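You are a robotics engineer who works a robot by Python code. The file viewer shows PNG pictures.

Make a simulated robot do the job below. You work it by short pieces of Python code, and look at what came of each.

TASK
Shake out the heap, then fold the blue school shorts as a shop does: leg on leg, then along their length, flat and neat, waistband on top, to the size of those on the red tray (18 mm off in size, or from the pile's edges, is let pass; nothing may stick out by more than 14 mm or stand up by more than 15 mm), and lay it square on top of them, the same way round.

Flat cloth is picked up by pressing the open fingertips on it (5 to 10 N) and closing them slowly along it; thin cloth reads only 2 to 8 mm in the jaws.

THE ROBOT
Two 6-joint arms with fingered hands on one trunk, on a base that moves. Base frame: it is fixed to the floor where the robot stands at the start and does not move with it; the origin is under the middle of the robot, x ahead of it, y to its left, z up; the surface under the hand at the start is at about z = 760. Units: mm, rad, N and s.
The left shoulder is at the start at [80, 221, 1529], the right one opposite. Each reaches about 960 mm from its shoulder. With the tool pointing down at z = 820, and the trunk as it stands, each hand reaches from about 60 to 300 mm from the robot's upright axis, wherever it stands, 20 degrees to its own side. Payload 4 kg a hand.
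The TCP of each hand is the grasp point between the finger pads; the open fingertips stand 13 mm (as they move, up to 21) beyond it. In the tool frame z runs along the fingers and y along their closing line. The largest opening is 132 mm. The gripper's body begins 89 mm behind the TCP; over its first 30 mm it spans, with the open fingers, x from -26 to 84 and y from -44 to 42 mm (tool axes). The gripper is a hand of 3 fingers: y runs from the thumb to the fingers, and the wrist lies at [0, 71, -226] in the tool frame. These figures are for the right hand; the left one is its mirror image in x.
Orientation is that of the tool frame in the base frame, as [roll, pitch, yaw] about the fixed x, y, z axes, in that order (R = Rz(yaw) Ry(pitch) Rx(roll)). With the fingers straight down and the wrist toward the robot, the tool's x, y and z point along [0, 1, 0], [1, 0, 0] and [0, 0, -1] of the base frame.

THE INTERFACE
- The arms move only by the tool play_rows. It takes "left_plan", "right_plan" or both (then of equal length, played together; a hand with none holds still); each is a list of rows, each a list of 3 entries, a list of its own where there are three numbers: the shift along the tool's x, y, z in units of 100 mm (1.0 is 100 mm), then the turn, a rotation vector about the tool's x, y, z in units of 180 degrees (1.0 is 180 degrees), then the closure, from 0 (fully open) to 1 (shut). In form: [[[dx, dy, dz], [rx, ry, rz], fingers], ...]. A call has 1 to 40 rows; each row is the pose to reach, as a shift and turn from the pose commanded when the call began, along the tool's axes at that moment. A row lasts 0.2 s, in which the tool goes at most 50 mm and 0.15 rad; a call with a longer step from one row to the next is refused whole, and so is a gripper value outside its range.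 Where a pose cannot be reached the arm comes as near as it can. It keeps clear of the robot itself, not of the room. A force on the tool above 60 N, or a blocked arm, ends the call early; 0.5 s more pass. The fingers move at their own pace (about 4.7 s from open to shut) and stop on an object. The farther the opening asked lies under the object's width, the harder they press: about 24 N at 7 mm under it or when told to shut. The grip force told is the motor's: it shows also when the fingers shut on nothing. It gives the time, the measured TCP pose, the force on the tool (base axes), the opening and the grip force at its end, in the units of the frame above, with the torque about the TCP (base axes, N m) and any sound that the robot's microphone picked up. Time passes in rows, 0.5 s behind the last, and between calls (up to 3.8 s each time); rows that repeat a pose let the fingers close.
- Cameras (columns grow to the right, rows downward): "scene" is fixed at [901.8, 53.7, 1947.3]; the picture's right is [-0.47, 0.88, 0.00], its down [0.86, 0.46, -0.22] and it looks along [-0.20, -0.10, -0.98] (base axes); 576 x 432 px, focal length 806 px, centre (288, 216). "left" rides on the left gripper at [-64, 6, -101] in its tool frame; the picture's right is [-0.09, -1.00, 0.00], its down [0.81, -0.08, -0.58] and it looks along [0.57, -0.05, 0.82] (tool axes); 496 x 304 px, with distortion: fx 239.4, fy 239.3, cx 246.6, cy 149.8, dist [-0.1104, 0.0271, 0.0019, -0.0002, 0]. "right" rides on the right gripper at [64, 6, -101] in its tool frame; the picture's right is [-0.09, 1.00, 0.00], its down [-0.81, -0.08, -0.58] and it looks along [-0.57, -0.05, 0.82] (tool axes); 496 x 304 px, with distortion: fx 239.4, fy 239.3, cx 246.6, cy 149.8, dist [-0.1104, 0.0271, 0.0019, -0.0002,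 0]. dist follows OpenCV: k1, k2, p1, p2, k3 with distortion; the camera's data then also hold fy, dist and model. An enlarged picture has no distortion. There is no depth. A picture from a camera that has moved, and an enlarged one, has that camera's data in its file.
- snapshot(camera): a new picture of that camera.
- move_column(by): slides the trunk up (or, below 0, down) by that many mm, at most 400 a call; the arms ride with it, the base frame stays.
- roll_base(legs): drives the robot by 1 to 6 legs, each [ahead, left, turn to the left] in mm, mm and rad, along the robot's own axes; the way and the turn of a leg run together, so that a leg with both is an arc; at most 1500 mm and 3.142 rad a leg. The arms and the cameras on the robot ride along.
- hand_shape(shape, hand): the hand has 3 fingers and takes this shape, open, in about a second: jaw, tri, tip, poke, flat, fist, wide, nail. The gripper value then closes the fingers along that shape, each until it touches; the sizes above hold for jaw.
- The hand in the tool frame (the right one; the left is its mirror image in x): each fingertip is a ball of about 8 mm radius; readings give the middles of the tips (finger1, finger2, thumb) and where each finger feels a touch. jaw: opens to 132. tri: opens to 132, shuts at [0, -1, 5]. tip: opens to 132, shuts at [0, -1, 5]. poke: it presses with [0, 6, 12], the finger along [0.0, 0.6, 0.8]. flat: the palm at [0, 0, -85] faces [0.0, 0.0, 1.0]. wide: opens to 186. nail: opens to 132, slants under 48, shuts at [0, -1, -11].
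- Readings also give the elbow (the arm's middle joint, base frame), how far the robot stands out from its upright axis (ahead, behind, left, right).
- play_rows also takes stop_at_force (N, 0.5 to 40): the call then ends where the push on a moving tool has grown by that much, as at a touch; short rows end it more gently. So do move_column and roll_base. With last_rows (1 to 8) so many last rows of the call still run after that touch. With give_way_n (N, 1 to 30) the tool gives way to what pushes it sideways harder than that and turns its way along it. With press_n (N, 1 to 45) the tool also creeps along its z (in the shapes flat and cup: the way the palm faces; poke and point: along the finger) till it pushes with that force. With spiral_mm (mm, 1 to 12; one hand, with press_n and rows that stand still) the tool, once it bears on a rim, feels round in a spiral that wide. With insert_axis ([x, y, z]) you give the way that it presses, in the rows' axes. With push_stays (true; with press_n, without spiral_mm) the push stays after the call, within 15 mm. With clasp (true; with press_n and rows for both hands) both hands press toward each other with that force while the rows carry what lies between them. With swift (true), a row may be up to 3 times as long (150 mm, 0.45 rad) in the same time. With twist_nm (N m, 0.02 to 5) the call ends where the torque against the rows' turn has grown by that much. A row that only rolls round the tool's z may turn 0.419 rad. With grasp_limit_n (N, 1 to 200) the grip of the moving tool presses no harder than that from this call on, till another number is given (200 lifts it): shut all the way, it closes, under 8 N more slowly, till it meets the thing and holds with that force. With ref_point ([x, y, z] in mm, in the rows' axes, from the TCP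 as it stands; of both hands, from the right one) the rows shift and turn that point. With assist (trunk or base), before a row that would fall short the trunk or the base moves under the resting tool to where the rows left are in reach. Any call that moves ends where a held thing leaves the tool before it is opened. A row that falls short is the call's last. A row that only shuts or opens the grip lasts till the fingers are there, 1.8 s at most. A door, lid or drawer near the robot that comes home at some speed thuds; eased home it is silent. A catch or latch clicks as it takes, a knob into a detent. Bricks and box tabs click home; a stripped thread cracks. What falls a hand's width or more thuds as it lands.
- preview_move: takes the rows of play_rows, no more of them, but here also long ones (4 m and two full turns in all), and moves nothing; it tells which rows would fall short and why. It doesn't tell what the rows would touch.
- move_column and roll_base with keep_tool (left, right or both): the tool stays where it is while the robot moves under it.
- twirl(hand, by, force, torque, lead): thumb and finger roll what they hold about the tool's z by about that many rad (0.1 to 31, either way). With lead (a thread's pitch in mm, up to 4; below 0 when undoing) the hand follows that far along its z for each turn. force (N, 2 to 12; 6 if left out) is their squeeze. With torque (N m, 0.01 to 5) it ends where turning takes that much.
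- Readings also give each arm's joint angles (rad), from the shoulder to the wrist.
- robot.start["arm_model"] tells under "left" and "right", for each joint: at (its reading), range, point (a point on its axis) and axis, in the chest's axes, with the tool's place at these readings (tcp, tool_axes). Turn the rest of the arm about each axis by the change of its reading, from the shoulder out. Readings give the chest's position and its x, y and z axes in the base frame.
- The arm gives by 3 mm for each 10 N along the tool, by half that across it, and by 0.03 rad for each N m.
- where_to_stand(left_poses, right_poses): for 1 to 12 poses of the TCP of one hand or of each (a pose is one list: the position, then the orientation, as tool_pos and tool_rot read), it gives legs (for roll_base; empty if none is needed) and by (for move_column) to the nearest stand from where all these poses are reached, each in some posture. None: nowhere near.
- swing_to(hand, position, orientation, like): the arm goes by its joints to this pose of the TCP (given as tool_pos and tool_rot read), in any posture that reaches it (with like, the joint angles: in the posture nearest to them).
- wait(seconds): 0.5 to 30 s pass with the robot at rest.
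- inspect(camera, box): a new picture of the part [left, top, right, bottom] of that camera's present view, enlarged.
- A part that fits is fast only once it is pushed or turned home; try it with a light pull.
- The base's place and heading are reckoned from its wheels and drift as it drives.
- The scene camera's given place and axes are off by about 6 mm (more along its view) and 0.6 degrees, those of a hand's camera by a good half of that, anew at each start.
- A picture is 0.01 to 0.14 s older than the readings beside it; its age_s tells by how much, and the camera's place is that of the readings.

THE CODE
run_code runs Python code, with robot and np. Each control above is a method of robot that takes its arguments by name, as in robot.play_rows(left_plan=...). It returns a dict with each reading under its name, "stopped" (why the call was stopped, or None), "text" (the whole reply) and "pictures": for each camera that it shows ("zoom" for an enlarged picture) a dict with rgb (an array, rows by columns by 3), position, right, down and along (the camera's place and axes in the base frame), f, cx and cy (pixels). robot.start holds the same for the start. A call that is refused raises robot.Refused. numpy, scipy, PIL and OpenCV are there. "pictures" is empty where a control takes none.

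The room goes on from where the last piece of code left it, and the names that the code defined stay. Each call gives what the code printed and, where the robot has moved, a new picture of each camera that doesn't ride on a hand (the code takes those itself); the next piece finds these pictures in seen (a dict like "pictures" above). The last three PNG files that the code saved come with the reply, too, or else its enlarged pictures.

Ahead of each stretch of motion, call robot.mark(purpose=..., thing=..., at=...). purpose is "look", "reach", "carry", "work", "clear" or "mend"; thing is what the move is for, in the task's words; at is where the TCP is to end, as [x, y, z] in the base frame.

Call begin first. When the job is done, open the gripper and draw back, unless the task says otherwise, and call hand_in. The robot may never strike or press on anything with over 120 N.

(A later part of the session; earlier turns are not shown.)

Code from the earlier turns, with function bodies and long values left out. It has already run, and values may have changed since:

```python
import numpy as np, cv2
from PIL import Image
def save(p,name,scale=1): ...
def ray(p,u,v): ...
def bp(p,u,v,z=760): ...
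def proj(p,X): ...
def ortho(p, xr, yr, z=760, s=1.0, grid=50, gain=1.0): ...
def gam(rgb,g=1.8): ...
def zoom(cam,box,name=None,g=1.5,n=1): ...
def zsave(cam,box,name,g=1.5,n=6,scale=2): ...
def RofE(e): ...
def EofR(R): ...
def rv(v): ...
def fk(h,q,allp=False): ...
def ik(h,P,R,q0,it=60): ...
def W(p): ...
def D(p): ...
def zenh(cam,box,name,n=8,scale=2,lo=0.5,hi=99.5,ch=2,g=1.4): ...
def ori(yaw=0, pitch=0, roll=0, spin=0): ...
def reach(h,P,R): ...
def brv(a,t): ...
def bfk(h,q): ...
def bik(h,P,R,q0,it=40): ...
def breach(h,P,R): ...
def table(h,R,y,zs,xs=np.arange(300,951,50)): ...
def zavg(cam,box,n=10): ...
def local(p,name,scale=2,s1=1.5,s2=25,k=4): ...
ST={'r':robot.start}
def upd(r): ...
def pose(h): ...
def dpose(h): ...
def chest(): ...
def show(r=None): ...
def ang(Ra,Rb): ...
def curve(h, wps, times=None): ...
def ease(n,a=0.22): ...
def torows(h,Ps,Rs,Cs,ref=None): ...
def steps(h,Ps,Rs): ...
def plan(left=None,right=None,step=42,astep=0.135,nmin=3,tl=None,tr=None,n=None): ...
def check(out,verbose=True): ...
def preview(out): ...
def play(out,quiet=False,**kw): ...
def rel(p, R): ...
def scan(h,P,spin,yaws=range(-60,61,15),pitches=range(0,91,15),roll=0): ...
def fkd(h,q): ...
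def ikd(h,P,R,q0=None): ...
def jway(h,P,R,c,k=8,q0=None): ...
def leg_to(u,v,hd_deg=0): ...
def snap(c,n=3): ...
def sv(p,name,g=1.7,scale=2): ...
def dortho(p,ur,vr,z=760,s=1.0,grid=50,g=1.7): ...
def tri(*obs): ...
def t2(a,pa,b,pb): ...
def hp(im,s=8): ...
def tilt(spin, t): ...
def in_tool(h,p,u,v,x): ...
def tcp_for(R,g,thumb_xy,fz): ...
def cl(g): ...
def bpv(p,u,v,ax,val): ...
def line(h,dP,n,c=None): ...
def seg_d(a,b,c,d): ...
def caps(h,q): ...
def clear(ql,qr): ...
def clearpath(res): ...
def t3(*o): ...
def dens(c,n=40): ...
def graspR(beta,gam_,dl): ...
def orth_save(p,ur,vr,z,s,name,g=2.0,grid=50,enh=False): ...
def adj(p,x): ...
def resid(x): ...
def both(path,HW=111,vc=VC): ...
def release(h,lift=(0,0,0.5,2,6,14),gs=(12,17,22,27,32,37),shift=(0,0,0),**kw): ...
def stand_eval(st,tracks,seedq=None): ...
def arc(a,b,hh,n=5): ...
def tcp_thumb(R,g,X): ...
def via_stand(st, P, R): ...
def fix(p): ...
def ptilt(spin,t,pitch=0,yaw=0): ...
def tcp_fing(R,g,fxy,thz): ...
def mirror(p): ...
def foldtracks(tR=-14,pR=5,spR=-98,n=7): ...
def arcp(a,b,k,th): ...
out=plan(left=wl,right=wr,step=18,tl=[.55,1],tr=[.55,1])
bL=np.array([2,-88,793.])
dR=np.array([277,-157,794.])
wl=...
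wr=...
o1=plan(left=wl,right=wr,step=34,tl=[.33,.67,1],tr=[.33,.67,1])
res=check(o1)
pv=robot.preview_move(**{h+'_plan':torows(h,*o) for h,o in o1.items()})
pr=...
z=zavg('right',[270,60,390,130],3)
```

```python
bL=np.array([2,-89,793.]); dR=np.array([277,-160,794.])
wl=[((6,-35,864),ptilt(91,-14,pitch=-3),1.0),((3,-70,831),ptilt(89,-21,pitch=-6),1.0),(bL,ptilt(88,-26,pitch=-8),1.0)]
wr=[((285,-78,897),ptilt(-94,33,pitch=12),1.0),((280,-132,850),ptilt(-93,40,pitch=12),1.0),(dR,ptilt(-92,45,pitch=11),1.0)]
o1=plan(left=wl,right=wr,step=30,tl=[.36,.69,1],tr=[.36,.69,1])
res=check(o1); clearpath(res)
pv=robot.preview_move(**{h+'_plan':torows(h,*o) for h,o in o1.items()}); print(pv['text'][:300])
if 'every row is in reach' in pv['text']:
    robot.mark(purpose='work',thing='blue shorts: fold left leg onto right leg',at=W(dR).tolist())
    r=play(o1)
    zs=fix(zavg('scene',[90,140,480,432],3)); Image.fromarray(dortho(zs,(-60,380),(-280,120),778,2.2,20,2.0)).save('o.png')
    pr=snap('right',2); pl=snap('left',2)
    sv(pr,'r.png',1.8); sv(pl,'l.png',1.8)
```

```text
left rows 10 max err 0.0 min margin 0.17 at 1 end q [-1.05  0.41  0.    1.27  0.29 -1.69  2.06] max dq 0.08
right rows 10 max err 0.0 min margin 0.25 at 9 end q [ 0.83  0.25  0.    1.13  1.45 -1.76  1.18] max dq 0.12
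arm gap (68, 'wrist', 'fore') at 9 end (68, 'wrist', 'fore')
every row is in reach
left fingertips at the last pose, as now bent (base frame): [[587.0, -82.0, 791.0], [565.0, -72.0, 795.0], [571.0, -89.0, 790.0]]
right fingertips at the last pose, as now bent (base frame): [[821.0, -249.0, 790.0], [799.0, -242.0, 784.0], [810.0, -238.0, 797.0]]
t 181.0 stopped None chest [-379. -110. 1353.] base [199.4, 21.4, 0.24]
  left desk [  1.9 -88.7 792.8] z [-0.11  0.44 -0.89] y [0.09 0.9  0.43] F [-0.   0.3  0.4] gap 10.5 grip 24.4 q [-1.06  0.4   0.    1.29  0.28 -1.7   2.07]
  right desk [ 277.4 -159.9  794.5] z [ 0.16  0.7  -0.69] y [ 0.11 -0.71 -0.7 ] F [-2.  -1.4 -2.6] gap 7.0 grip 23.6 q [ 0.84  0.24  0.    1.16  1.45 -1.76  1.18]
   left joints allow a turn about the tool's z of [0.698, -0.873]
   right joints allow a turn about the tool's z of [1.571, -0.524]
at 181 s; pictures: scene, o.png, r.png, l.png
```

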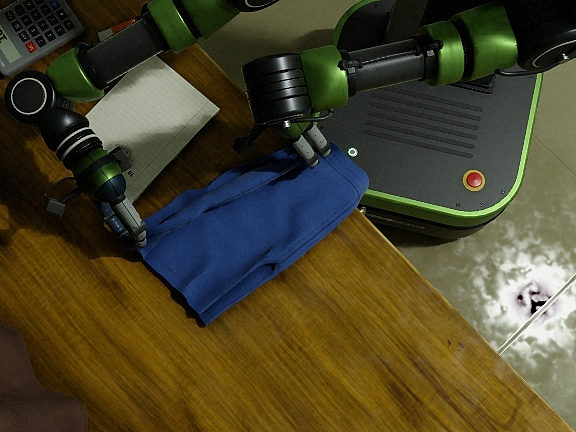

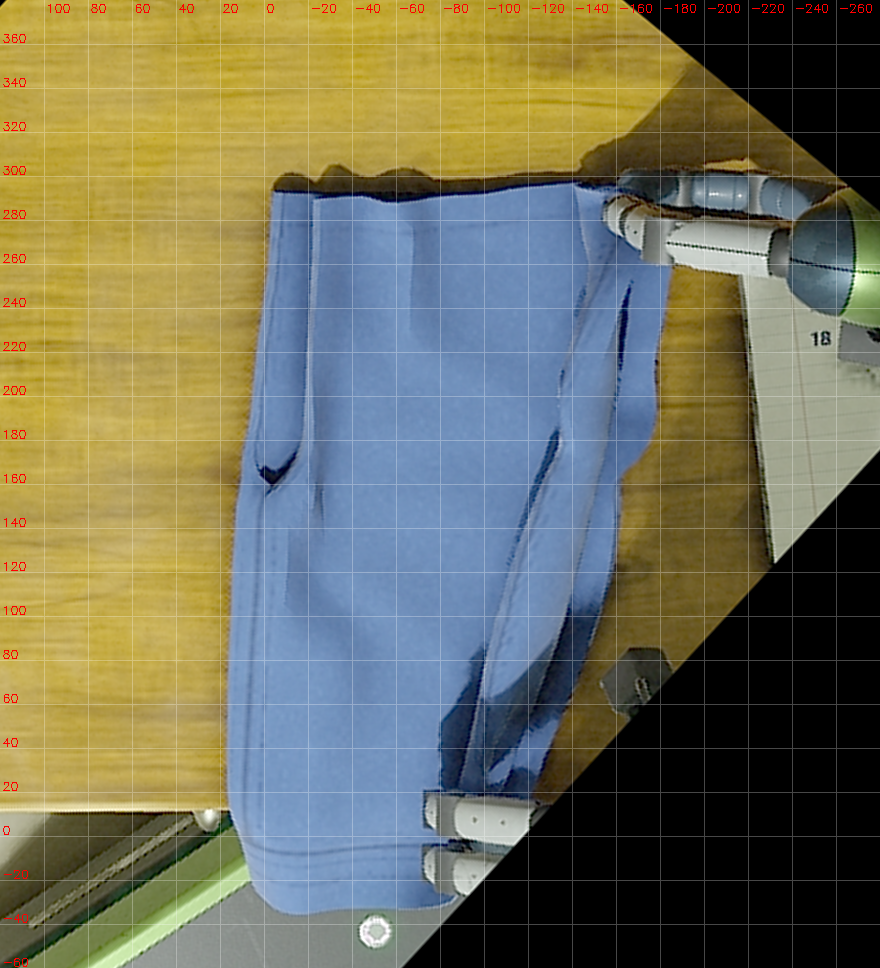

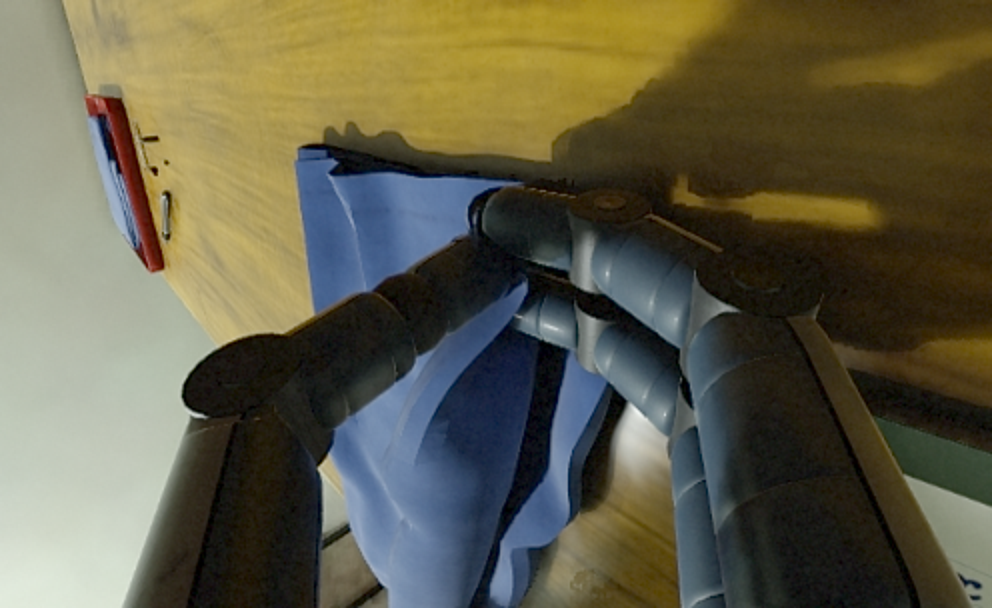

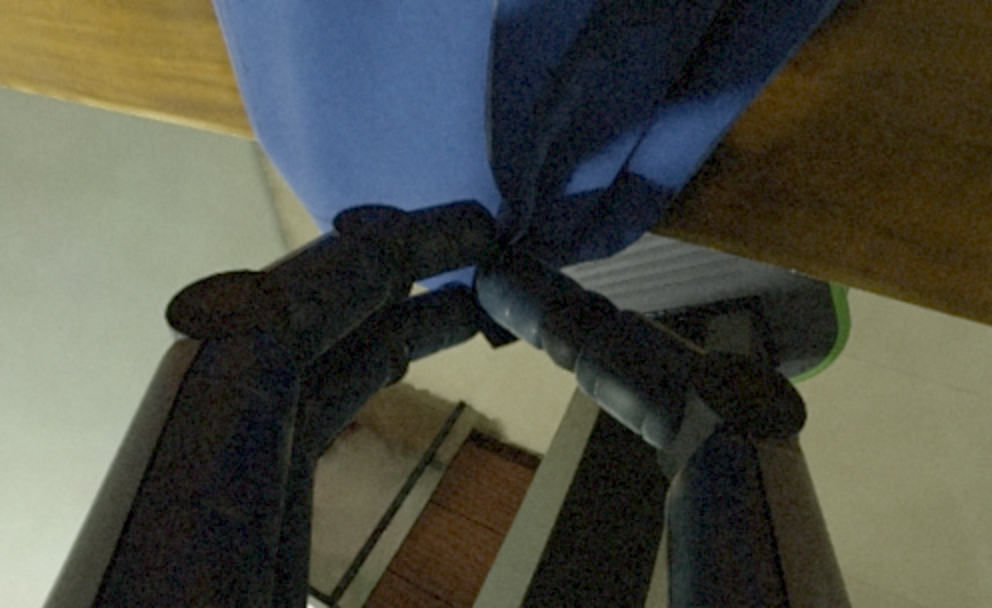

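```python
z=zavg('right',[135,50,255,130],3); sv(z,'r.png',2.2)
z2=zavg('scene',[150,230,300,340],4); sv(z2,'s.png',2.2)
```

```text
at 181 s; pictures: r.png, s.png
```

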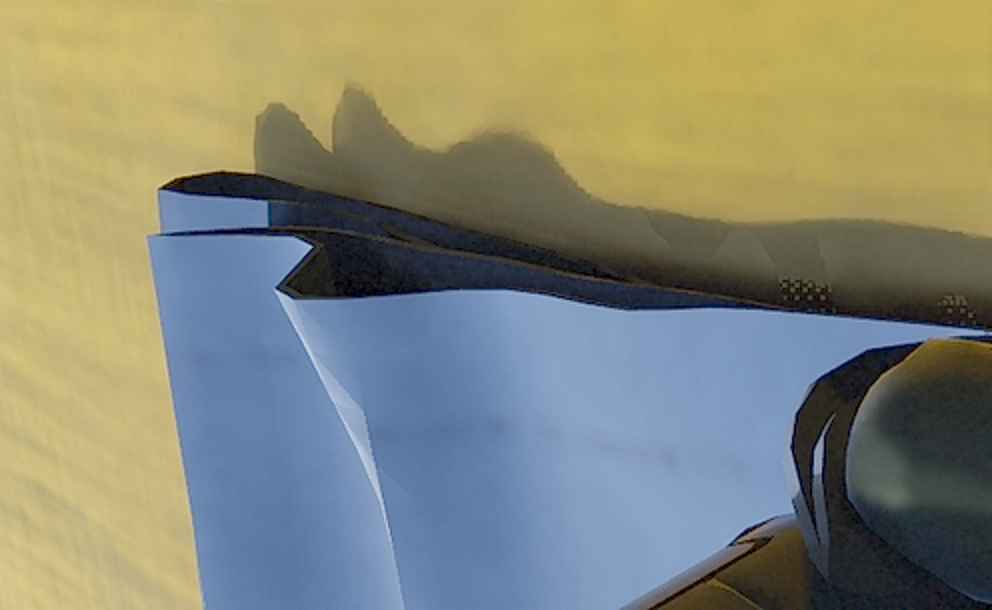

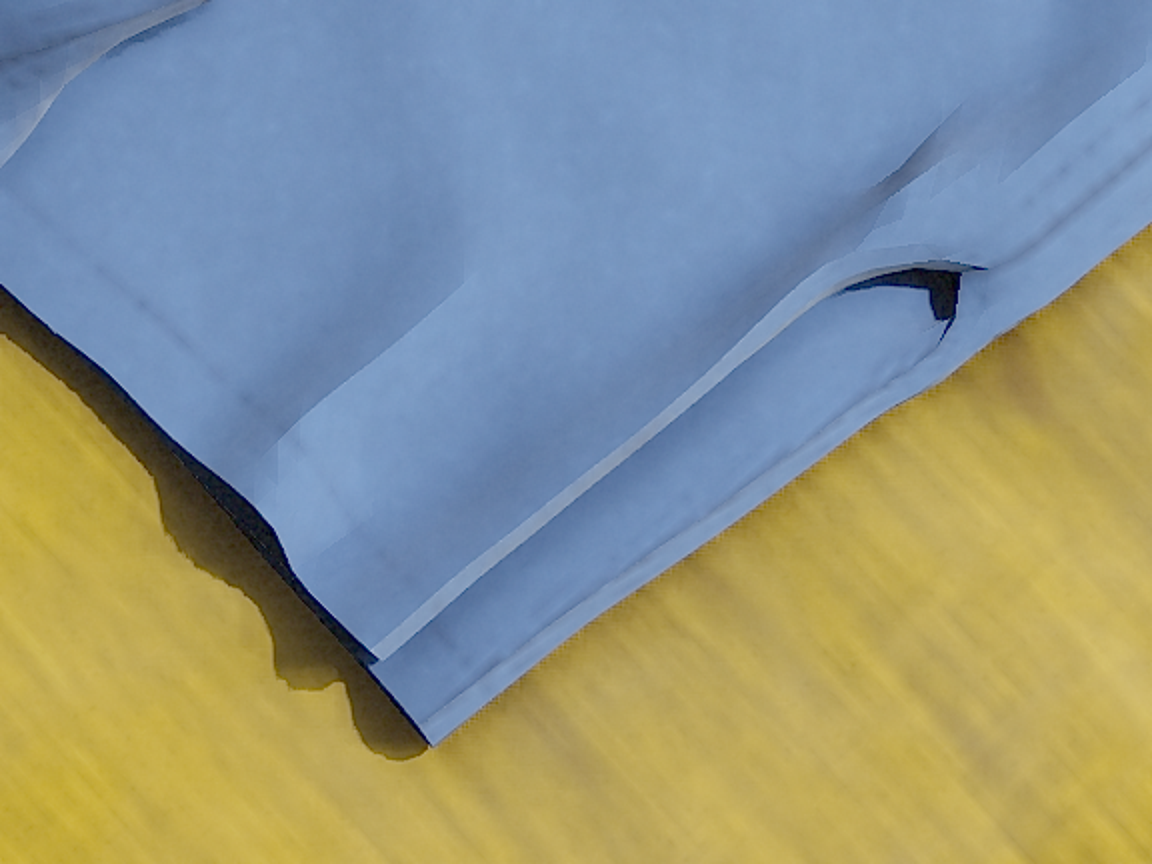

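```python
def tipc(h,which,g=None):
    P,R=dpose(h); g=ST['r'][h+'_opening'] if g is None else g
    return P+R@(np.array([0,-(g/2+8.6),4.2]) if which=='t' else np.array([0,g/2+7.8,5.2]))
def tcp_f3(R,g,X): return np.array(X,float)-R@np.array([0,g/2+7.8,5.2])
tR=tipc('right','t',7); fL=tipc('left','f',10); print(tR,tipc('right','f',7),fL,tipc('left','t',10))
n=9; s=np.arange(1,n+1)/n
gR=np.interp(s,[0,.2,1],[7,12,40]); gL=np.interp(s,[0,.2,1],[10,14,40])
tiR=np.interp(s,[0,.2,.45,1],[45,38,22,6]); tiL=np.interp(s,[0,1],[-26,-8])
XR=[tR+np.array([0,-13*x,-9*x]) for x in s]; XL=[fL+np.array([0,-9*x,-3*x]) for x in s]
RR=[ptilt(-92,t,pitch=11) for t in tiR]; RL=[ptilt(88,t,pitch=-8+6*x) for t,x in zip(tiL,s)]
PR=[tcp_thumb(R,g,X) for R,g,X in zip(RR,gR,XR)]; PL=[tcp_f3(R,g,X) for R,g,X in zip(RL,gL,XL)]
print(np.array([P+R@[0,g/2+7.8,5.2] for P,R,g in zip(PR,RR,gR)]).round())
print(np.array([P+R@[0,-(g/2+8.6),4.2] for P,R,g in zip(PL,RL,gL)]).round())
out={'left':(np.array(PL),np.array(RL),np.array([cl(g) for g in gL])),'right':(np.array(PR),np.array(RR),np.array([cl(g) for g in gR]))}
res=check(out); clearpath(res); print([steps(h,o[0],o[1]) for h,o in out.items()])
```

```text
[ 276.71950187 -148.39424906  800.01745326] [ 279.5067609  -164.28431532  783.03814287] [  2.54789871 -74.88014078 793.67137566] [ 2.03669760e-01 -9.90206846e+01  7.83197659e+02]
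[[ 279. -169.  781.]
 [ 279. -174.  780.]
 [ 279. -181.  780.]
 [ 278. -188.  781.]
 [ 278. -194.  781.]
 [ 278. -200.  781.]
 [ 277. -206.  781.]
 [ 277. -212.  782.]
 [ 276. -217.  784.]]
[[   0. -102.  783.]
 [   0. -106.  782.]
 [   0. -111.  782.]
 [   0. -116.  782.]
 [   0. -120.  782.]
 [   0. -125.  782.]
 [   0. -130.  782.]
 [   0. -135.  783.]
 [   0. -140.  784.]]
left rows 9 max err 0.0 min margin 0.33 at 0 end q [-0.98  0.29  0.    1.45  0.53 -1.55  1.99] max dq 0.03
right rows 9 max err 0.0 min margin 0.28 at 0 end q [ 0.65  0.13  0.    1.61  0.81 -1.58  1.53] max dq 0.12
arm gap (61, 'wrist', 'fore') at 7 end (61, 'wrist', 'fore')
[(np.float64(2.7698261382580465), np.float64(0.03667565881763391)), (np.float64(3.723371743620128), np.float64(0.1241123023640412))]
at 181 s; pictures: none, as the robot has not moved
```

```python
robot.mark(purpose='clear',thing='blue shorts: let go of both corners',at=W(PR[-1]).tolist())
r=play(out)
zs=fix(zavg('scene',[90,140,480,432],3)); Image.fromarray(dortho(zs,(-60,380),(-280,120),778,2.2,20,2.0)).save('o.png')
pr=snap('right',2); pl=snap('left',2)
sv(pr,'r.png',1.8); sv(pl,'l.png',1.8)
```

```text
t 183.6 stopped None chest [-380. -110. 1353.] base [199.4, 21.4, 0.24]
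  left desk [   1.7 -111.8  792.4] z [-0.03  0.14 -0.99] y [0.04 0.99 0.14] F [-0.7  1.2 -0.4] gap 39.4 grip 0.0 q [-0.99  0.28  0.    1.47  0.53 -1.55  2.  ]
  right desk [ 275.4 -191.   791.5] z [ 0.19  0.11 -0.98] y [-0.01 -0.99 -0.11] F [ 0.7  0.5 -0.9] gap 39.8 grip 0.0 q [ 0.66  0.12  0.    1.62  0.82 -1.59  1.52]
   left joints allow a turn about the tool's z of [0.873, -0.873]
   right joints allow a turn about the tool's z of [1.222, -0.698]
at 184 s; pictures: scene, o.png, r.png, l.png
```

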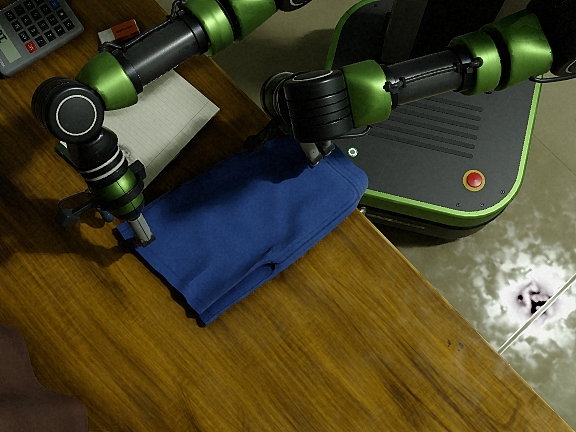

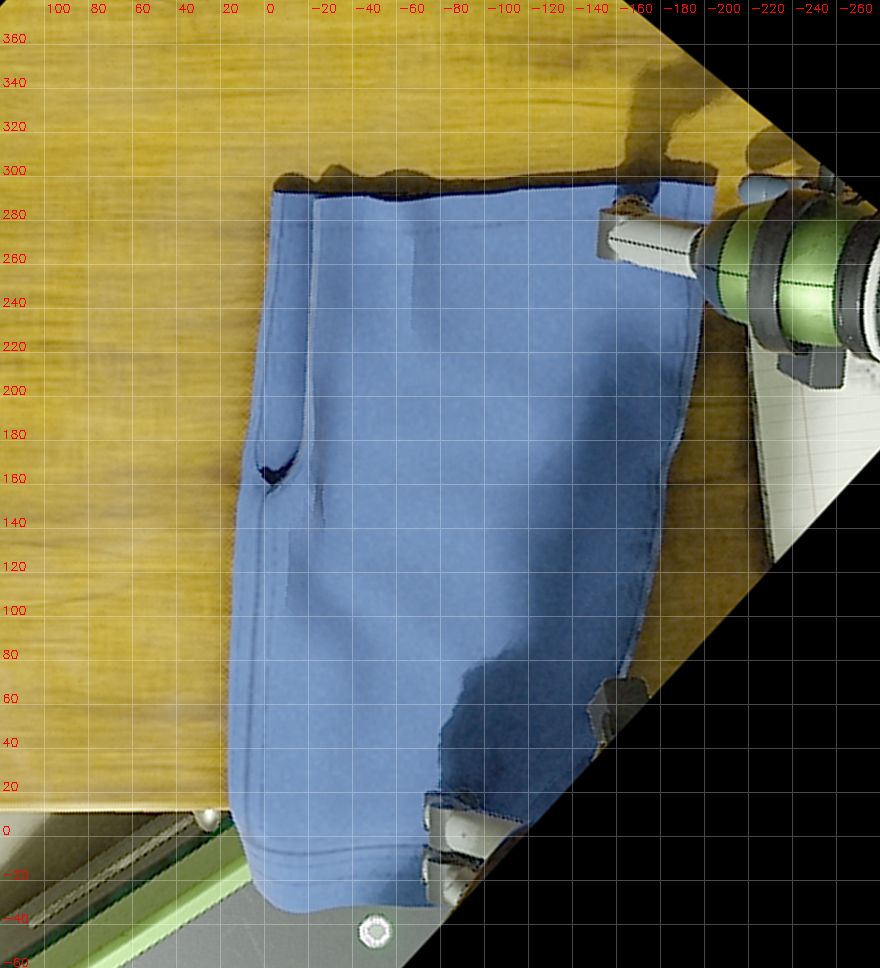

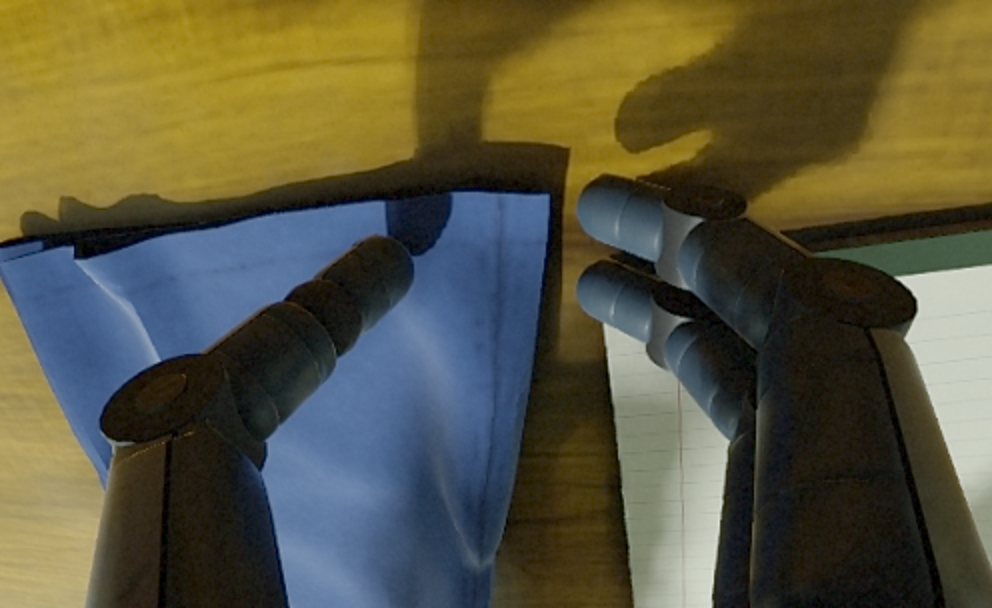

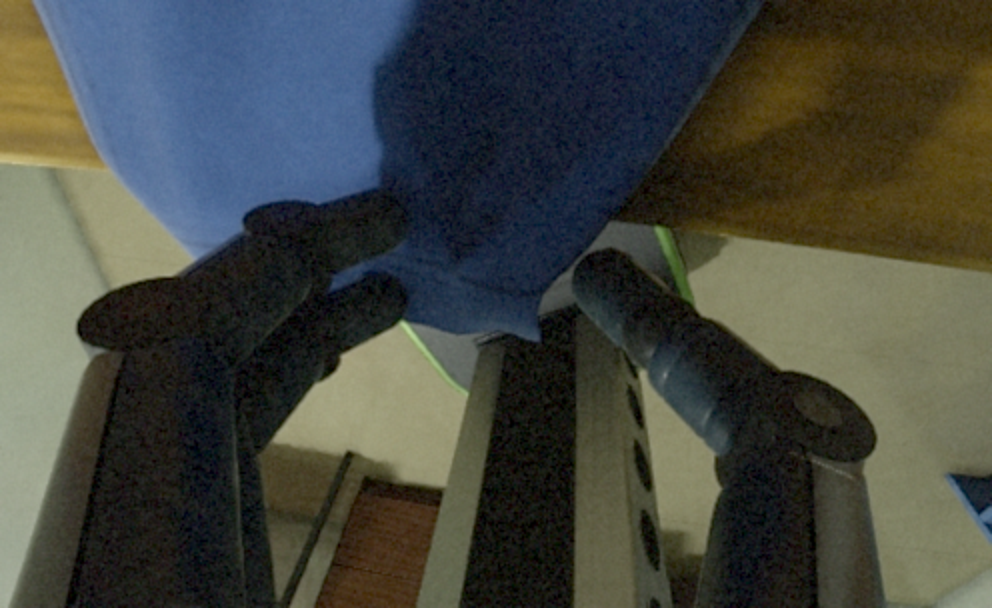

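```python
zA=z
zB=zavg('right',[0,85,120,165],3); sv(zB,'r.png',2.2)
zC=zavg('left',[0,0,240,150],4); sv(zC,'l.png',2.2)
print(zA['rgb'].shape,zB['rgb'].shape,z2['rgb'].shape)
```

```text
(305, 496, 3) (305, 496, 3) (432, 576, 3)
at 184 s; pictures: r.png, l.png
```

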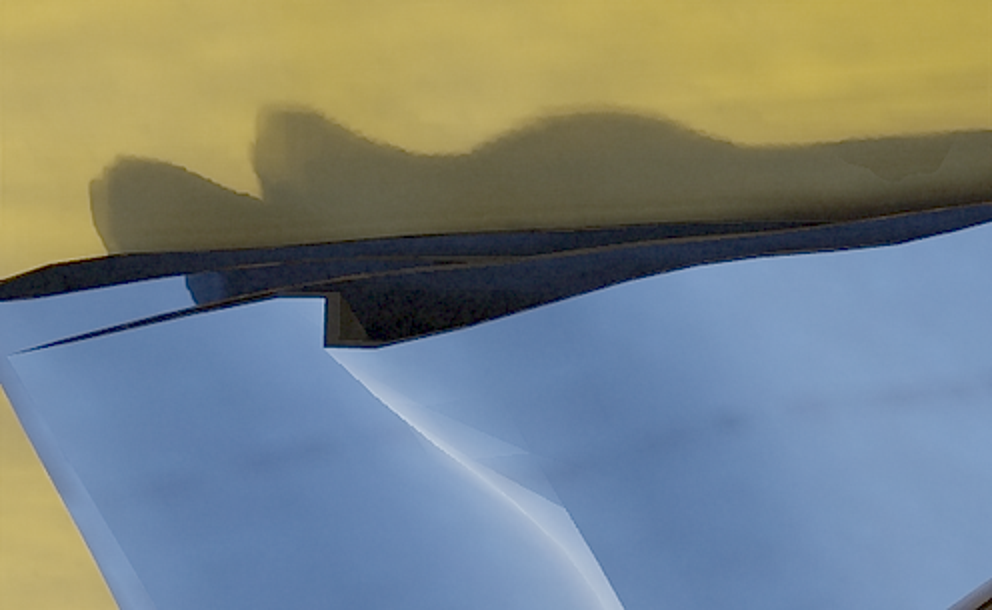

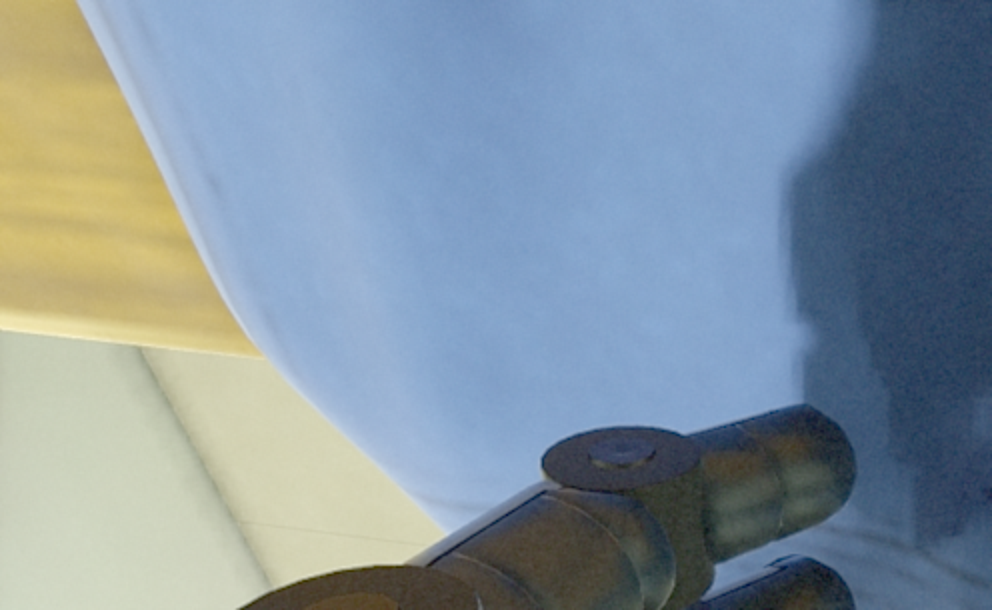

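```python
for nm,a_,b_,c_ in (('top inner corner',(149,236),(10,355),(430,744)),('pleat top',(278,289),(325,348),(373,661)),('pleat foot',(313,243),(325,297),None)):
    o=[(zA,a_),(zB,b_)]
    x=t3(*o); print(nm,x)
    if c_: print('  w/ scene',t3((zA,a_),(zB,b_),(fix(z2),c_)))
```

```text
top inner corner (array([286.8, -11.6, 779. ]), [0.3, 0.3])
  w/ scene (array([288.2,  -5. , 775.9]), [2.9, 2.2, 5.0])
pleat top (array([286. , -48.5, 780.6]), [0.4, 0.4])
  w/ scene (array([284.6, -26.3, 767.5]), [4.3, 3.8, 6.6])
pleat foot (array([288.1, -36.8, 769.6]), [0.2, 0.2])
at 184 s; pictures: none, as the robot has not moved
```

```python
f2=fix(z2)
for nm,a_,b_,c_ in (('top inner corner',(149,236),(10,355),(430,744)),('pleat top',(278,289),(325,348),(373,661))):
    print(nm,'scene',[D(bp(f2,c_[0]/2,c_[1]/2,z_)).round(1).tolist() for z_ in (775,790)])
    for p,x in ((zA,a_),(zB,b_)): print('   ',[D(bp(p,x[0]/2,x[1]/2,z_)).round(1).tolist() for z_ in (770,775,780,785,790)])
print(D(zA['position']),D(zB['position']))
```

```text
top inner corner scene [[293.1, -4.2, 775.0], [292.8, -2.2, 790.0]]
    [[282.7, 10.1, 770.0], [284.8, -2.0, 775.0], [286.9, -14.1, 780.0], [288.9, -26.2, 785.0], [291.0, -38.3, 790.0]]
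    [[284.7, 3.1, 770.0], [286.0, -5.0, 775.0], [287.4, -13.1, 780.0], [288.7, -21.3, 785.0], [290.1, -29.4, 790.0]]
pleat top scene [[290.8, -23.3, 775.0], [290.4, -21.0, 790.0]]
    [[281.0, -26.8, 770.0], [283.2, -37.1, 775.0], [285.3, -47.4, 780.0], [287.5, -57.7, 785.0], [289.6, -68.0, 790.0]]
    [[283.3, -34.3, 770.0], [284.7, -41.0, 775.0], [286.1, -47.7, 780.0], [287.6, -54.3, 785.0], [289.0, -61.0, 790.0]]
[ 325.236673   -237.55436543  872.4       ] [ 320.29779063 -209.84502691  901.2       ]
at 184 s; pictures: none, as the robot has not moved
```

```python
print(D(zC['position']))
for x in ((80,0),(150,150),(215,275),(262,355),(350,440)):
    print([bpv(zC,x[0]/2,x[1]/2,1,v_).tolist() for v_ in (10,0)])
def f2tr(h,spin,p0,p1,v0=-58,yaw=-3):
    P=[(-10,v0,770),(-25,v0,850),(-45,v0,930),(-25,v0+2,965),(60,v0-2,935),(130,v0-7,865),(160,v0-9,800)]
    ps=np.interp(range(7),[0,3,6],[p0,(p0+p1)/2+5,p1])
    return {h:(np.array(P,float),[ori(yaw=yaw,pitch=p,spin=spin) for p in ps])}
for h,spin in (('left',0),('right',0),('left',180),('right',180)):
    best=[]
    for u in (-340,-380,-430,-480,-530):
        for v in (-400,-300,-200,-108,0,100,200):
            for hd in (-30,0,33,60):
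                for hz in (1353,1450):
                    if hd!=0 and u>-375: continue
                    for p1 in (-25,-10,0):
                        e=stand_eval((u,v,hd,hz),f2tr(h,spin,55,p1))
                        if e and e[1]>-0.4: best.append((p1,-e[0],u,v,hd,hz,e[1])); break
    best.sort(); print(h,spin,len(best)); [print('   ',[float(x) for x in b]) for b in best[:8]]
```

```text
[  69.51771212 -123.13105905  890.9       ]
[[60.5, 10.0, 776.7], [61.2, 0.0, 785.3]]
[[43.8, 10.0, 777.0], [45.7, 0.0, 785.6]]
[[27.1, 10.0, 776.4], [30.3, 0.0, 785.0]]
[[14.4, 10.0, 775.0], [18.6, 0.0, 783.8]]
[[-4.3, 10.0, 766.5], [1.3, 0.0, 775.8]]
left 0 0
right 0 0
left 180 48
    [-25.0, -0.48, -430.0, 100.0, -30.0, 1450.0, -0.21]
    [-25.0, -0.43, -380.0, 100.0, 0.0, 1353.0, -0.02]
    [-25.0, -0.4, -380.0, 0.0, 0.0, 1450.0, -0.27]
    [-25.0, -0.4, -340.0, 0.0, 0.0, 1450.0, -0.29]
    [-25.0, -0.38, -530.0, 100.0, -30.0, 1353.0, -0.15]
    [-25.0, -0.36, -340.0, 100.0, 0.0, 1353.0, -0.03]
    [-25.0, -0.35, -480.0, 100.0, -30.0, 1353.0, -0.19]
    [-25.0, -0.34, -430.0, 200.0, -30.0, 1353.0, 0.05]
right 180 62
    [-25.0, -0.49, -530.0, -300.0, 60.0, 1450.0, -0.2]
    [-25.0, -0.49, -480.0, -200.0, 33.0, 1450.0, -0.21]
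    [-25.0, -0.45, -380.0, -108.0, 0.0, 1450.0, -0.24]
    [-25.0, -0.4, -340.0, -108.0, 0.0, 1450.0, -0.26]
    [-25.0, -0.39, -530.0, -200.0, 33.0, 1353.0, -0.17]
    [-25.0, -0.38, -480.0, -300.0, 60.0, 1450.0, -0.22]
    [-25.0, -0.37, -430.0, -200.0, 33.0, 1450.0, -0.23]
    [-25.0, -0.37, -340.0, -200.0, 0.0, 1450.0, -0.02]
at 184 s; pictures: none, as the robot has not moved
```

```python
print(robot.start['arm_model']['right']['range'])
def f2tr(h,spin,p0,p1,v0=-58,yaw=-3):
    P=[(-10,v0,770),(-25,v0,850),(-45,v0,930),(-25,v0+2,965),(60,v0-2,935),(130,v0-7,865),(160,v0-9,800)]
    ps=np.interp(range(7),[0,3,6],[p0,10,p1])
    return {h:(np.array(P,float),[ori(yaw=yaw,pitch=p,spin=spin) for p in ps])}
def evalq(st,h,Ps,Rs):
    u,v,hd,hz=st; Rz=rv([0,0,np.radians(hd)]); c=np.array([u,v,hz])
    return breach(h,(np.array(Ps)-c)@Rz,Rz.T@np.array(Rs))
best=[]
for u in (-335,-380,-430,-480):
  for v in (150,250,350,450,550):
    for hd in (-45,-25,0,20):
      for hz in (1300,1353,1420):
        if hd!=0 and u>-375: continue
        for p1 in (-50,-40,-30):
            Ps,Rs=f2tr('right',180,60,p1)['right']; q,m=evalq((u,v,hd,hz),'right',Ps,Rs)
            if m.min()>0.12 and q[:,1].min()>-0.35 and q[:,6].min()>0: best.append((p1,-round(m.min(),2),u,v,hd,hz,round(q[:,1].min(),2))); break
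best.sort(); print(len(best)); [print([float(x) for x in b]) for b in best[:25]]
```

```text
[[-1.8675, 1.8675], [-1.15192, 2.16421], [0.0, 0.0], [0.03491, 2.56563], [-2.86234, 2.86234], [-2.00713, 2.00713], [-3.00197, 3.00197]]
13
[-50.0, -0.21, -335.0, 450.0, 0.0, 1353.0, -0.28]
[-40.0, -0.34, -335.0, 450.0, 0.0, 1420.0, -0.25]
[-40.0, -0.3, -380.0, 450.0, 0.0, 1353.0, -0.26]
[-40.0, -0.16, -380.0, 450.0, 0.0, 1300.0, -0.25]
[-40.0, -0.15, -335.0, 550.0, 0.0, 1300.0, -0.01]
[-30.0, -0.37, -380.0, 450.0, 0.0, 1420.0, -0.23]
[-30.0, -0.32, -430.0, 450.0, 0.0, 1353.0, -0.21]
[-30.0, -0.27, -430.0, 450.0, 0.0, 1300.0, -0.21]
[-30.0, -0.25, -335.0, 550.0, 0.0, 1353.0, -0.01]
[-30.0, -0.23, -480.0, 450.0, 20.0, 1300.0, -0.13]
[-30.0, -0.23, -480.0, 450.0, 20.0, 1353.0, -0.13]
[-30.0, -0.22, -380.0, 550.0, 0.0, 1300.0, 0.01]
[-30.0, -0.14, -335.0, 450.0, 0.0, 1300.0, -0.27]
at 184 s; pictures: none, as the robot has not moved
```

```python
st2=(-375,450,0,1353)
def campix(h,P,R,X):
    sg=1 if h=='right' else -1
    c=P+R@np.array([64*sg,6,-101]); r_=R@np.array([-0.09,sg*1.0,0]); d_=R@np.array([-0.81*sg,-0.08,-0.58]); a_=R@np.array([-0.57*sg,-0.05,0.82])
    x=np.array(X,float)-c; return np.c_[246.6+239.4*(x@r_)/(x@a_),149.8+239.4*(x@d_)/(x@a_)].round()
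pts=[(-30,15,765),(180,5,765),(180,-190,765),(-30,-190,765),(-25,-58,960),(295,-5,765)]
for P,R in (((60,470,930),ptilt(90,35,pitch=25)),((60,470,930),ptilt(70,40,pitch=15)),((40,480,900),ptilt(60,45,pitch=10)),((40,500,900),ori(yaw=-55,pitch=55,spin=40)),((40,500,900),ori(yaw=-50,pitch=60,spin=0))):
    P=np.array(P,float); q,m=evalq(st2,'left',[P],[R]); print(q.round(2),m.round(2),campix('left',P,R,pts).tolist())
Pv=np.array([-55,-58,880.]); Rv=ori(yaw=-3,pitch=45,spin=180)
print(evalq(st2,'right',[Pv],[Rv])); print(via_stand(st2,Pv,Rv)[0])
```

```text
[[-0.05 -0.19  0.    2.11  1.29 -1.51  1.5 ]] [0.45] [[385.0, 120.0], [386.0, 12.0], [429.0, 14.0], [427.0, 104.0], [534.0, 111.0], [388.0, -56.0]]
[[-0.03  0.06  0.    1.88  1.41 -1.9   1.63]] [0.11] [[395.0, 17.0], [399.0, -145.0], [461.0, -163.0], [446.0, -19.0], [577.0, -24.0], [405.0, -289.0]]
[[0. 0. 0. 0. 0. 0. 0.]] [-1.] [[404.0, -71.0], [422.0, -345.0], [502.0, -378.0], [461.0, -126.0], [636.0, -155.0], [450.0, -711.0]]
[[-0.06 -0.21  0.    2.17  0.62 -2.   -0.15]] [0.] [[412.0, -299.0], [248.0, -156.0], [256.0, -253.0], [410.0, -432.0], [385.0, -1142.0], [197.0, -114.0]]
[[-0.2  -0.35  0.    2.28  0.22 -1.66 -0.62]] [0.29] [[230.0, -471.0], [185.0, -139.0], [153.0, -224.0], [163.0, -584.0], [-155.0, -881.0], [174.0, -67.0]]
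(array([[ 1.44390081, -0.27633224,  0.        ,  1.97882879,  1.45549937,
        -1.40592557,  1.7198351 ]]), array([0.42359919]))
[ 165.70840964 -360.8187634   880.        ]
at 184 s; pictures: none, as the robot has not moved
```

```python
PLp=np.array([60,470,930.]); RLp=ptilt(90,42,pitch=22)
a_=via_stand(st2,PLp,RLp); b_=via_stand(st2,Pv,Rv)
Pl,Rl=dpose('left'); Pr_,Rr_=dpose('right')
out=plan(left=[(Pl+[0,4,35],Rl,cl(40)),(a_[0],a_[1],cl(40))],right=[(Pr_+[0,-3,35],Rr_,cl(42)),(b_[0],b_[1],cl(46))],tl=[.2,1],tr=[.2,1],step=44)
res=check(out); clearpath(res)
pv=robot.preview_move(**{h+'_plan':torows(h,*o) for h,o in out.items()}); print(pv['text'][:300])
if 'every row is in reach' in pv['text']:
    robot.mark(purpose='clear',thing='blue shorts, folded leg on leg',at=W(b_[0]).tolist())
    r=play(out)
    zs=fix(zavg('scene',[90,110,480,402],4)); Image.fromarray(dortho(zs,(-60,380),(-280,120),774,2.2,20,2.0)).save('o.png')
    pr=snap('right',2); pl=snap('left',2)
    sv(pr,'r.png',1.8); sv(pl,'l.png',1.8)
```

```text
left rows 14 max err 0.0 min margin 0.38 at 3 end q [ 0.01 -0.16  0.    2.03  1.44 -1.57  1.49] max dq 0.17
right rows 14 max err 0.0 min margin 0.37 at 3 end q [ 1.44 -0.27  0.    1.98  1.46 -1.4   1.72] max dq 0.13
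arm gap (59, 'palm', 'fore') at 2 end (253, 'upper', 'upper')
every row is in reach
left fingertips at the last pose, as now bent (base frame): [[637.0, 167.0, 913.0], [615.0, 161.0, 904.0], [622.0, 120.0, 944.0]]
right fingertips at the last pose, as now bent (base frame): [[625.0, -409.0, 857.0], [620.0, -386.0, 857.0], [661.0, -390.0, 898.0]]
t 187.7 stopped None chest [-381. -109. 1353.] base [199.4, 21.4, 0.24]
  left desk [-26.2 144.5 928.8] z [ 0.6  -0.41 -0.69] y [-0.2   0.76 -0.62] F [-0.5  0.2  0.8] gap 39.4 grip 0.1 q [ 0.   -0.17  0.    2.04  1.43 -1.56  1.49]
  right desk [ 165.5 -360.   879.9] z [ 0.61  0.35 -0.71] y [-0.61 -0.35 -0.71] F [-0.8  2.6 -1.9] gap 44.9 grip 0.1 q [ 1.46 -0.28  0.    1.98  1.46 -1.41  1.72]
   left joints allow a turn about the tool's z of [0.698, -1.396]
   right joints allow a turn about the tool's z of [1.047, -0.873]
at 188 s; pictures: scene, o.png, r.png, l.png
```

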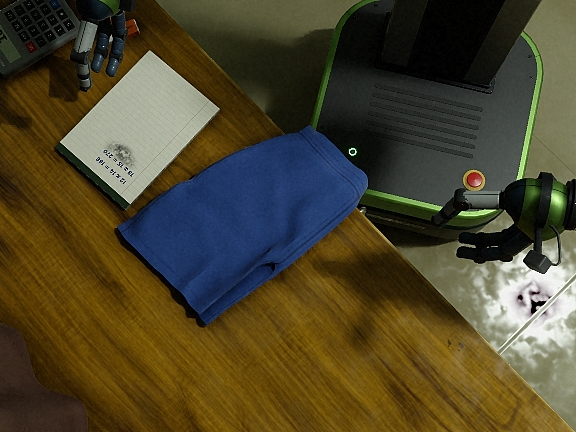

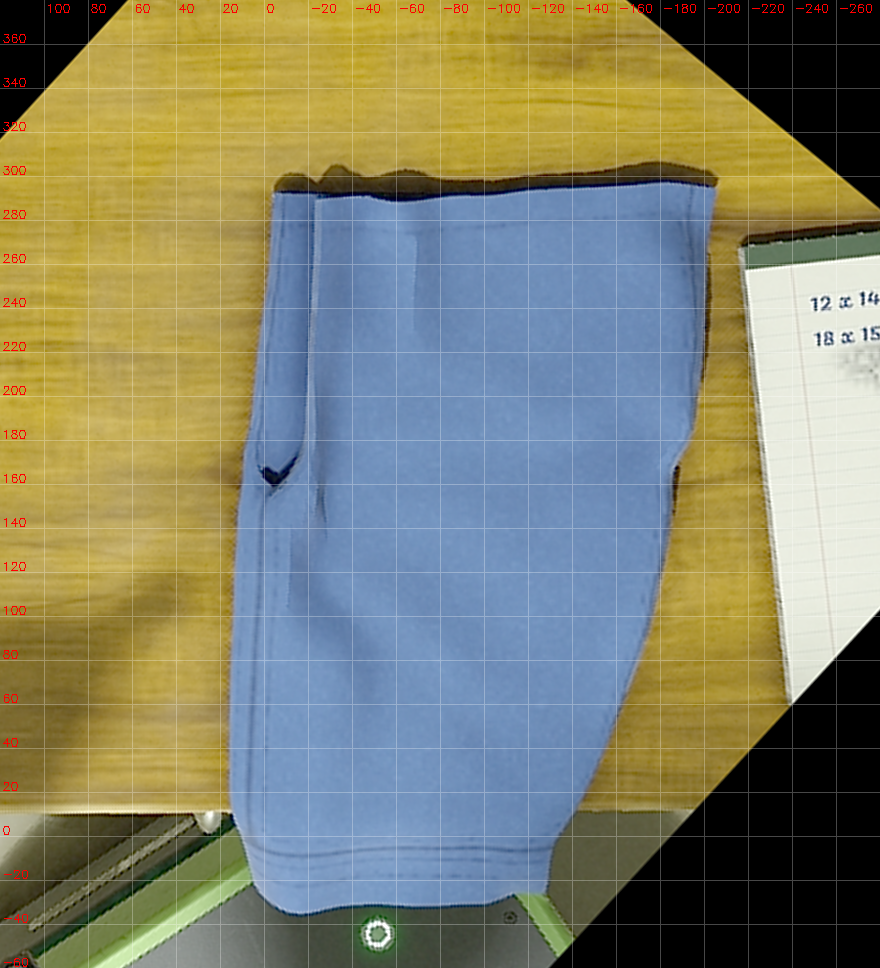

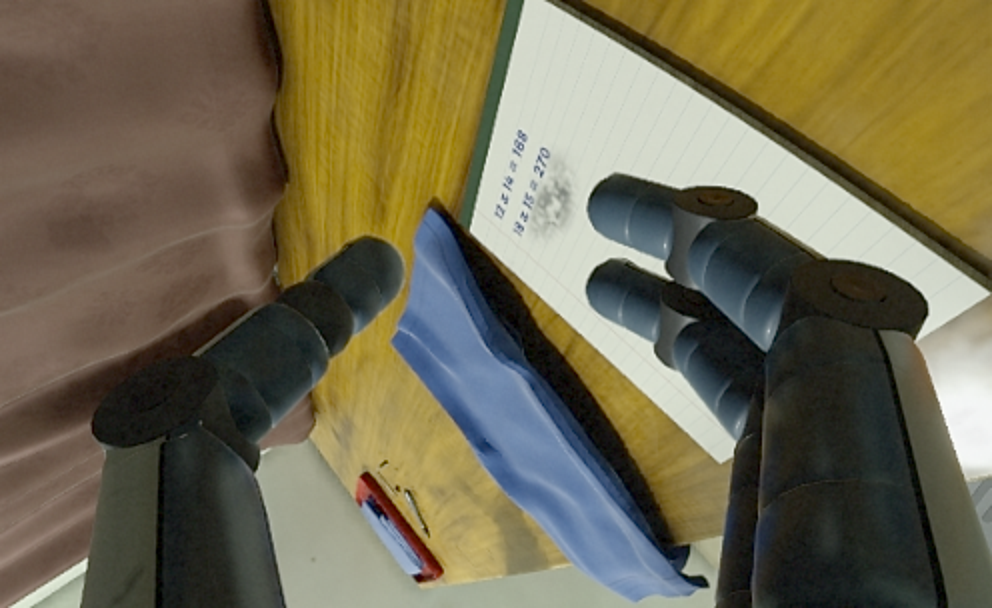

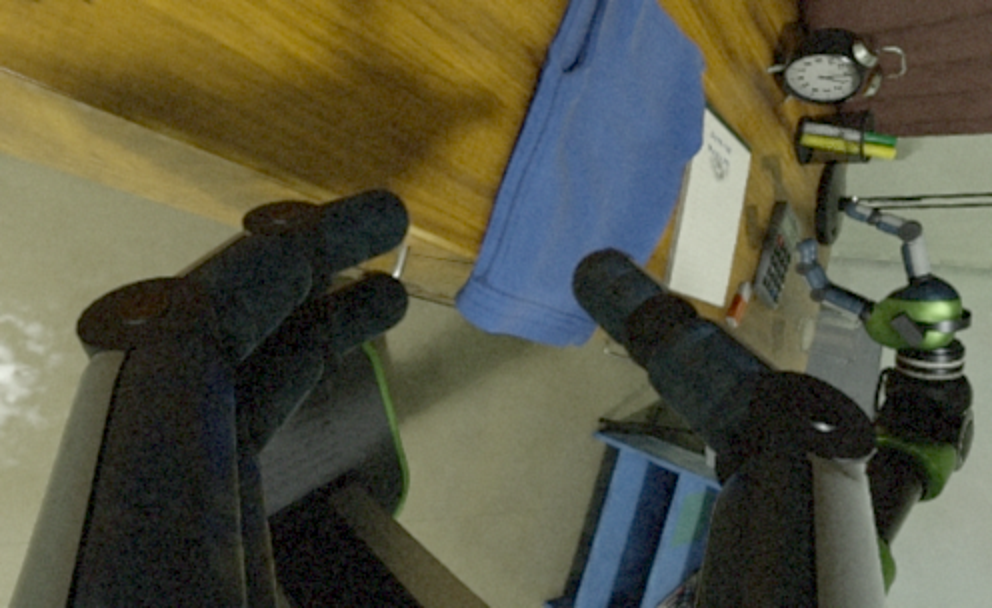

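```python
zr1=zavg('right',[180,90,320,210],4); sv(zr1,'r.png',2.6)
zr2=zavg('right',[250,190,370,304],4); sv(zr2,'r2.png',2.8)
zl1=zavg('left',[210,0,370,180],4); sv(zl1,'l.png',2.0)
print(D(zr1['position']))
```

```text
[ 132.39681687 -453.54556869  946.8       ]
at 188 s; pictures: r.png, r2.png, l.png
```

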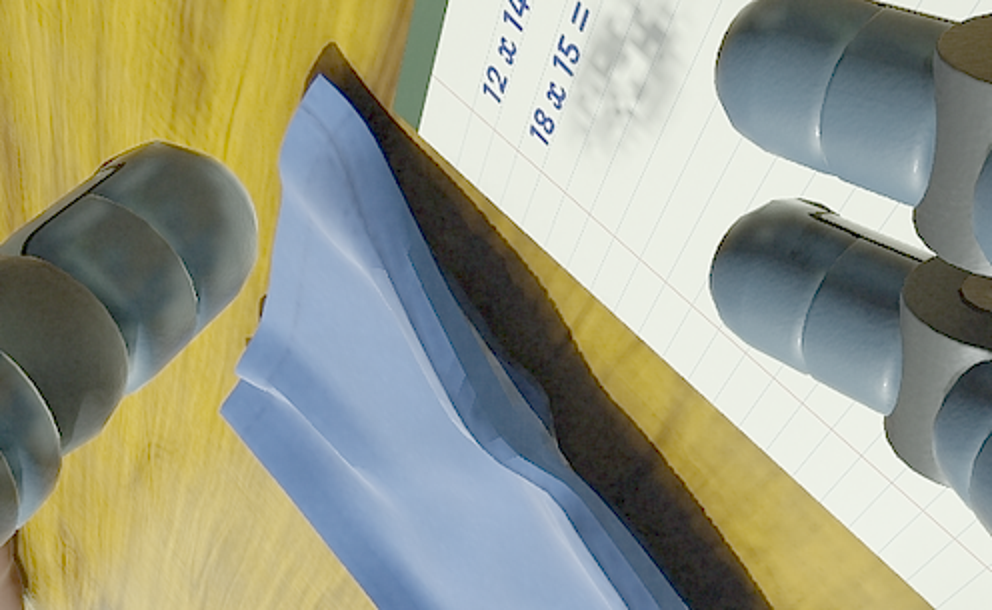

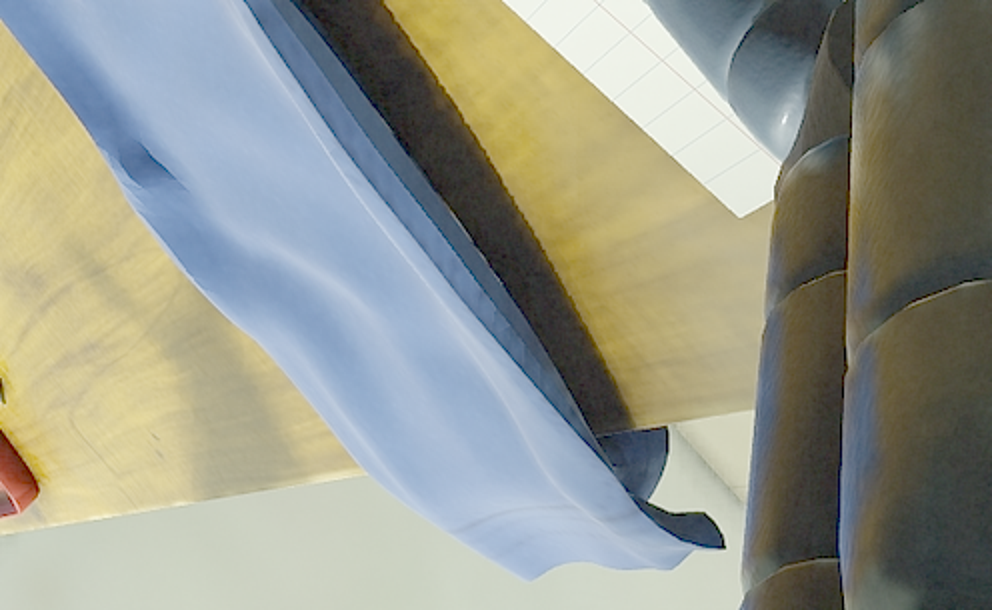

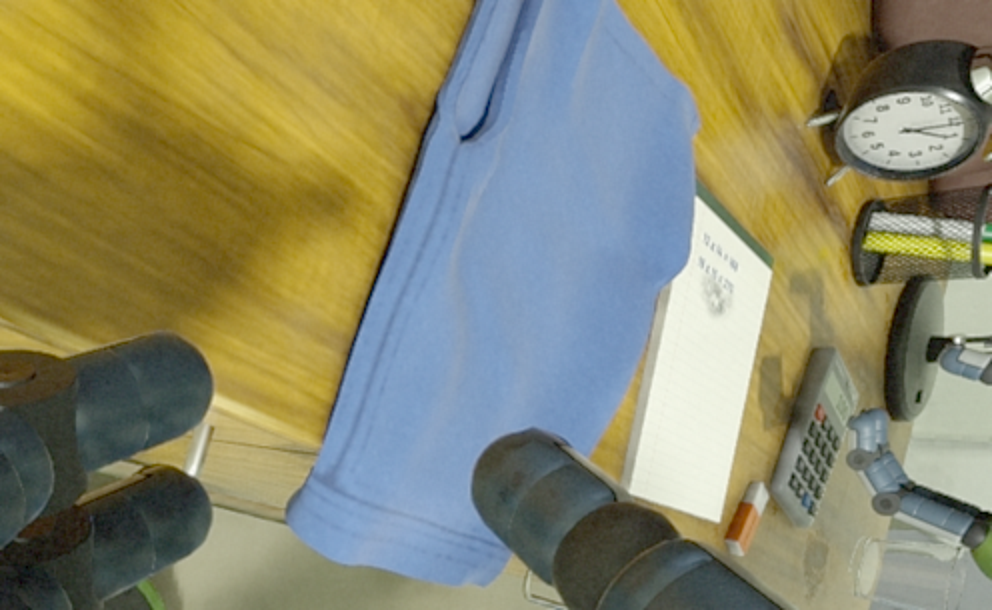

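```python
def sc(u,v,z=774):
    x=proj(zs,W([u,v,z])); x=np.ravel(x); return (zs,(x[0]*2,x[1]*2))
print('hem corner',t3((zr1,(320,72)),sc(294,-204)))
print('kink',t3((zr1,(515,458)),sc(170,-186)),t3((zl1,(662,287)),sc(170,-186)),t3((zl1,(662,287)),(zr1,(515,458))))
print('waist corner',t3((zr2,(724,548)),sc(-26,-127)))
# silhouette of the far (outer) side seen from the left camera, at given v
for x,v_ in (((690,100),-185),((694,160),-185),((694,230),-185),((685,270),-183),((650,320),-175),((640,365),-165),((610,420),-150)):
    print(x,bpv(zl1,x[0]/2,x[1]/2,1,v_))
print('rim in right cam')
for x,v_ in (((385,270),-192),((440,400),-188),((470,445),-185),((560,505),-178),((620,608),-174)):
    print(x,bpv(zr1,x[0]/2,x[1]/2,1,v_))
for x,v_ in (((290,80),-168),((390,225),-160),((480,330),-148),((560,420),-135),((630,490),-127)):
    print(x,bpv(zr2,x[0]/2,x[1]/2,1,v_))
print('lower wall',[bpv(zr2,x[0]/2,x[1]/2,1,v_).tolist() for x,v_ in (((668,430),-110),((660,480),-105),((645,500),-100))])
```

```text
Traceback (most recent call last):
  File "code114", line 3, in <module>
    print('hem corner',t3((zr1,(320,72)),sc(294,-204)))
                                         ~~^^^^^^^^^^
  File "code114", line 2, in sc
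    x=proj(zs,W([u,v,z])); x=np.ravel(x); return (zs,(x[0]*2,x[1]*2))
                             ~~~~~~~~^^^
ValueError: setting an array element with a sequence. The requested array has an inhomogeneous shape after 2 dimensions. The detected shape was (2, 1) + inhomogeneous part.
at 188 s; pictures: none, as the robot has not moved
```

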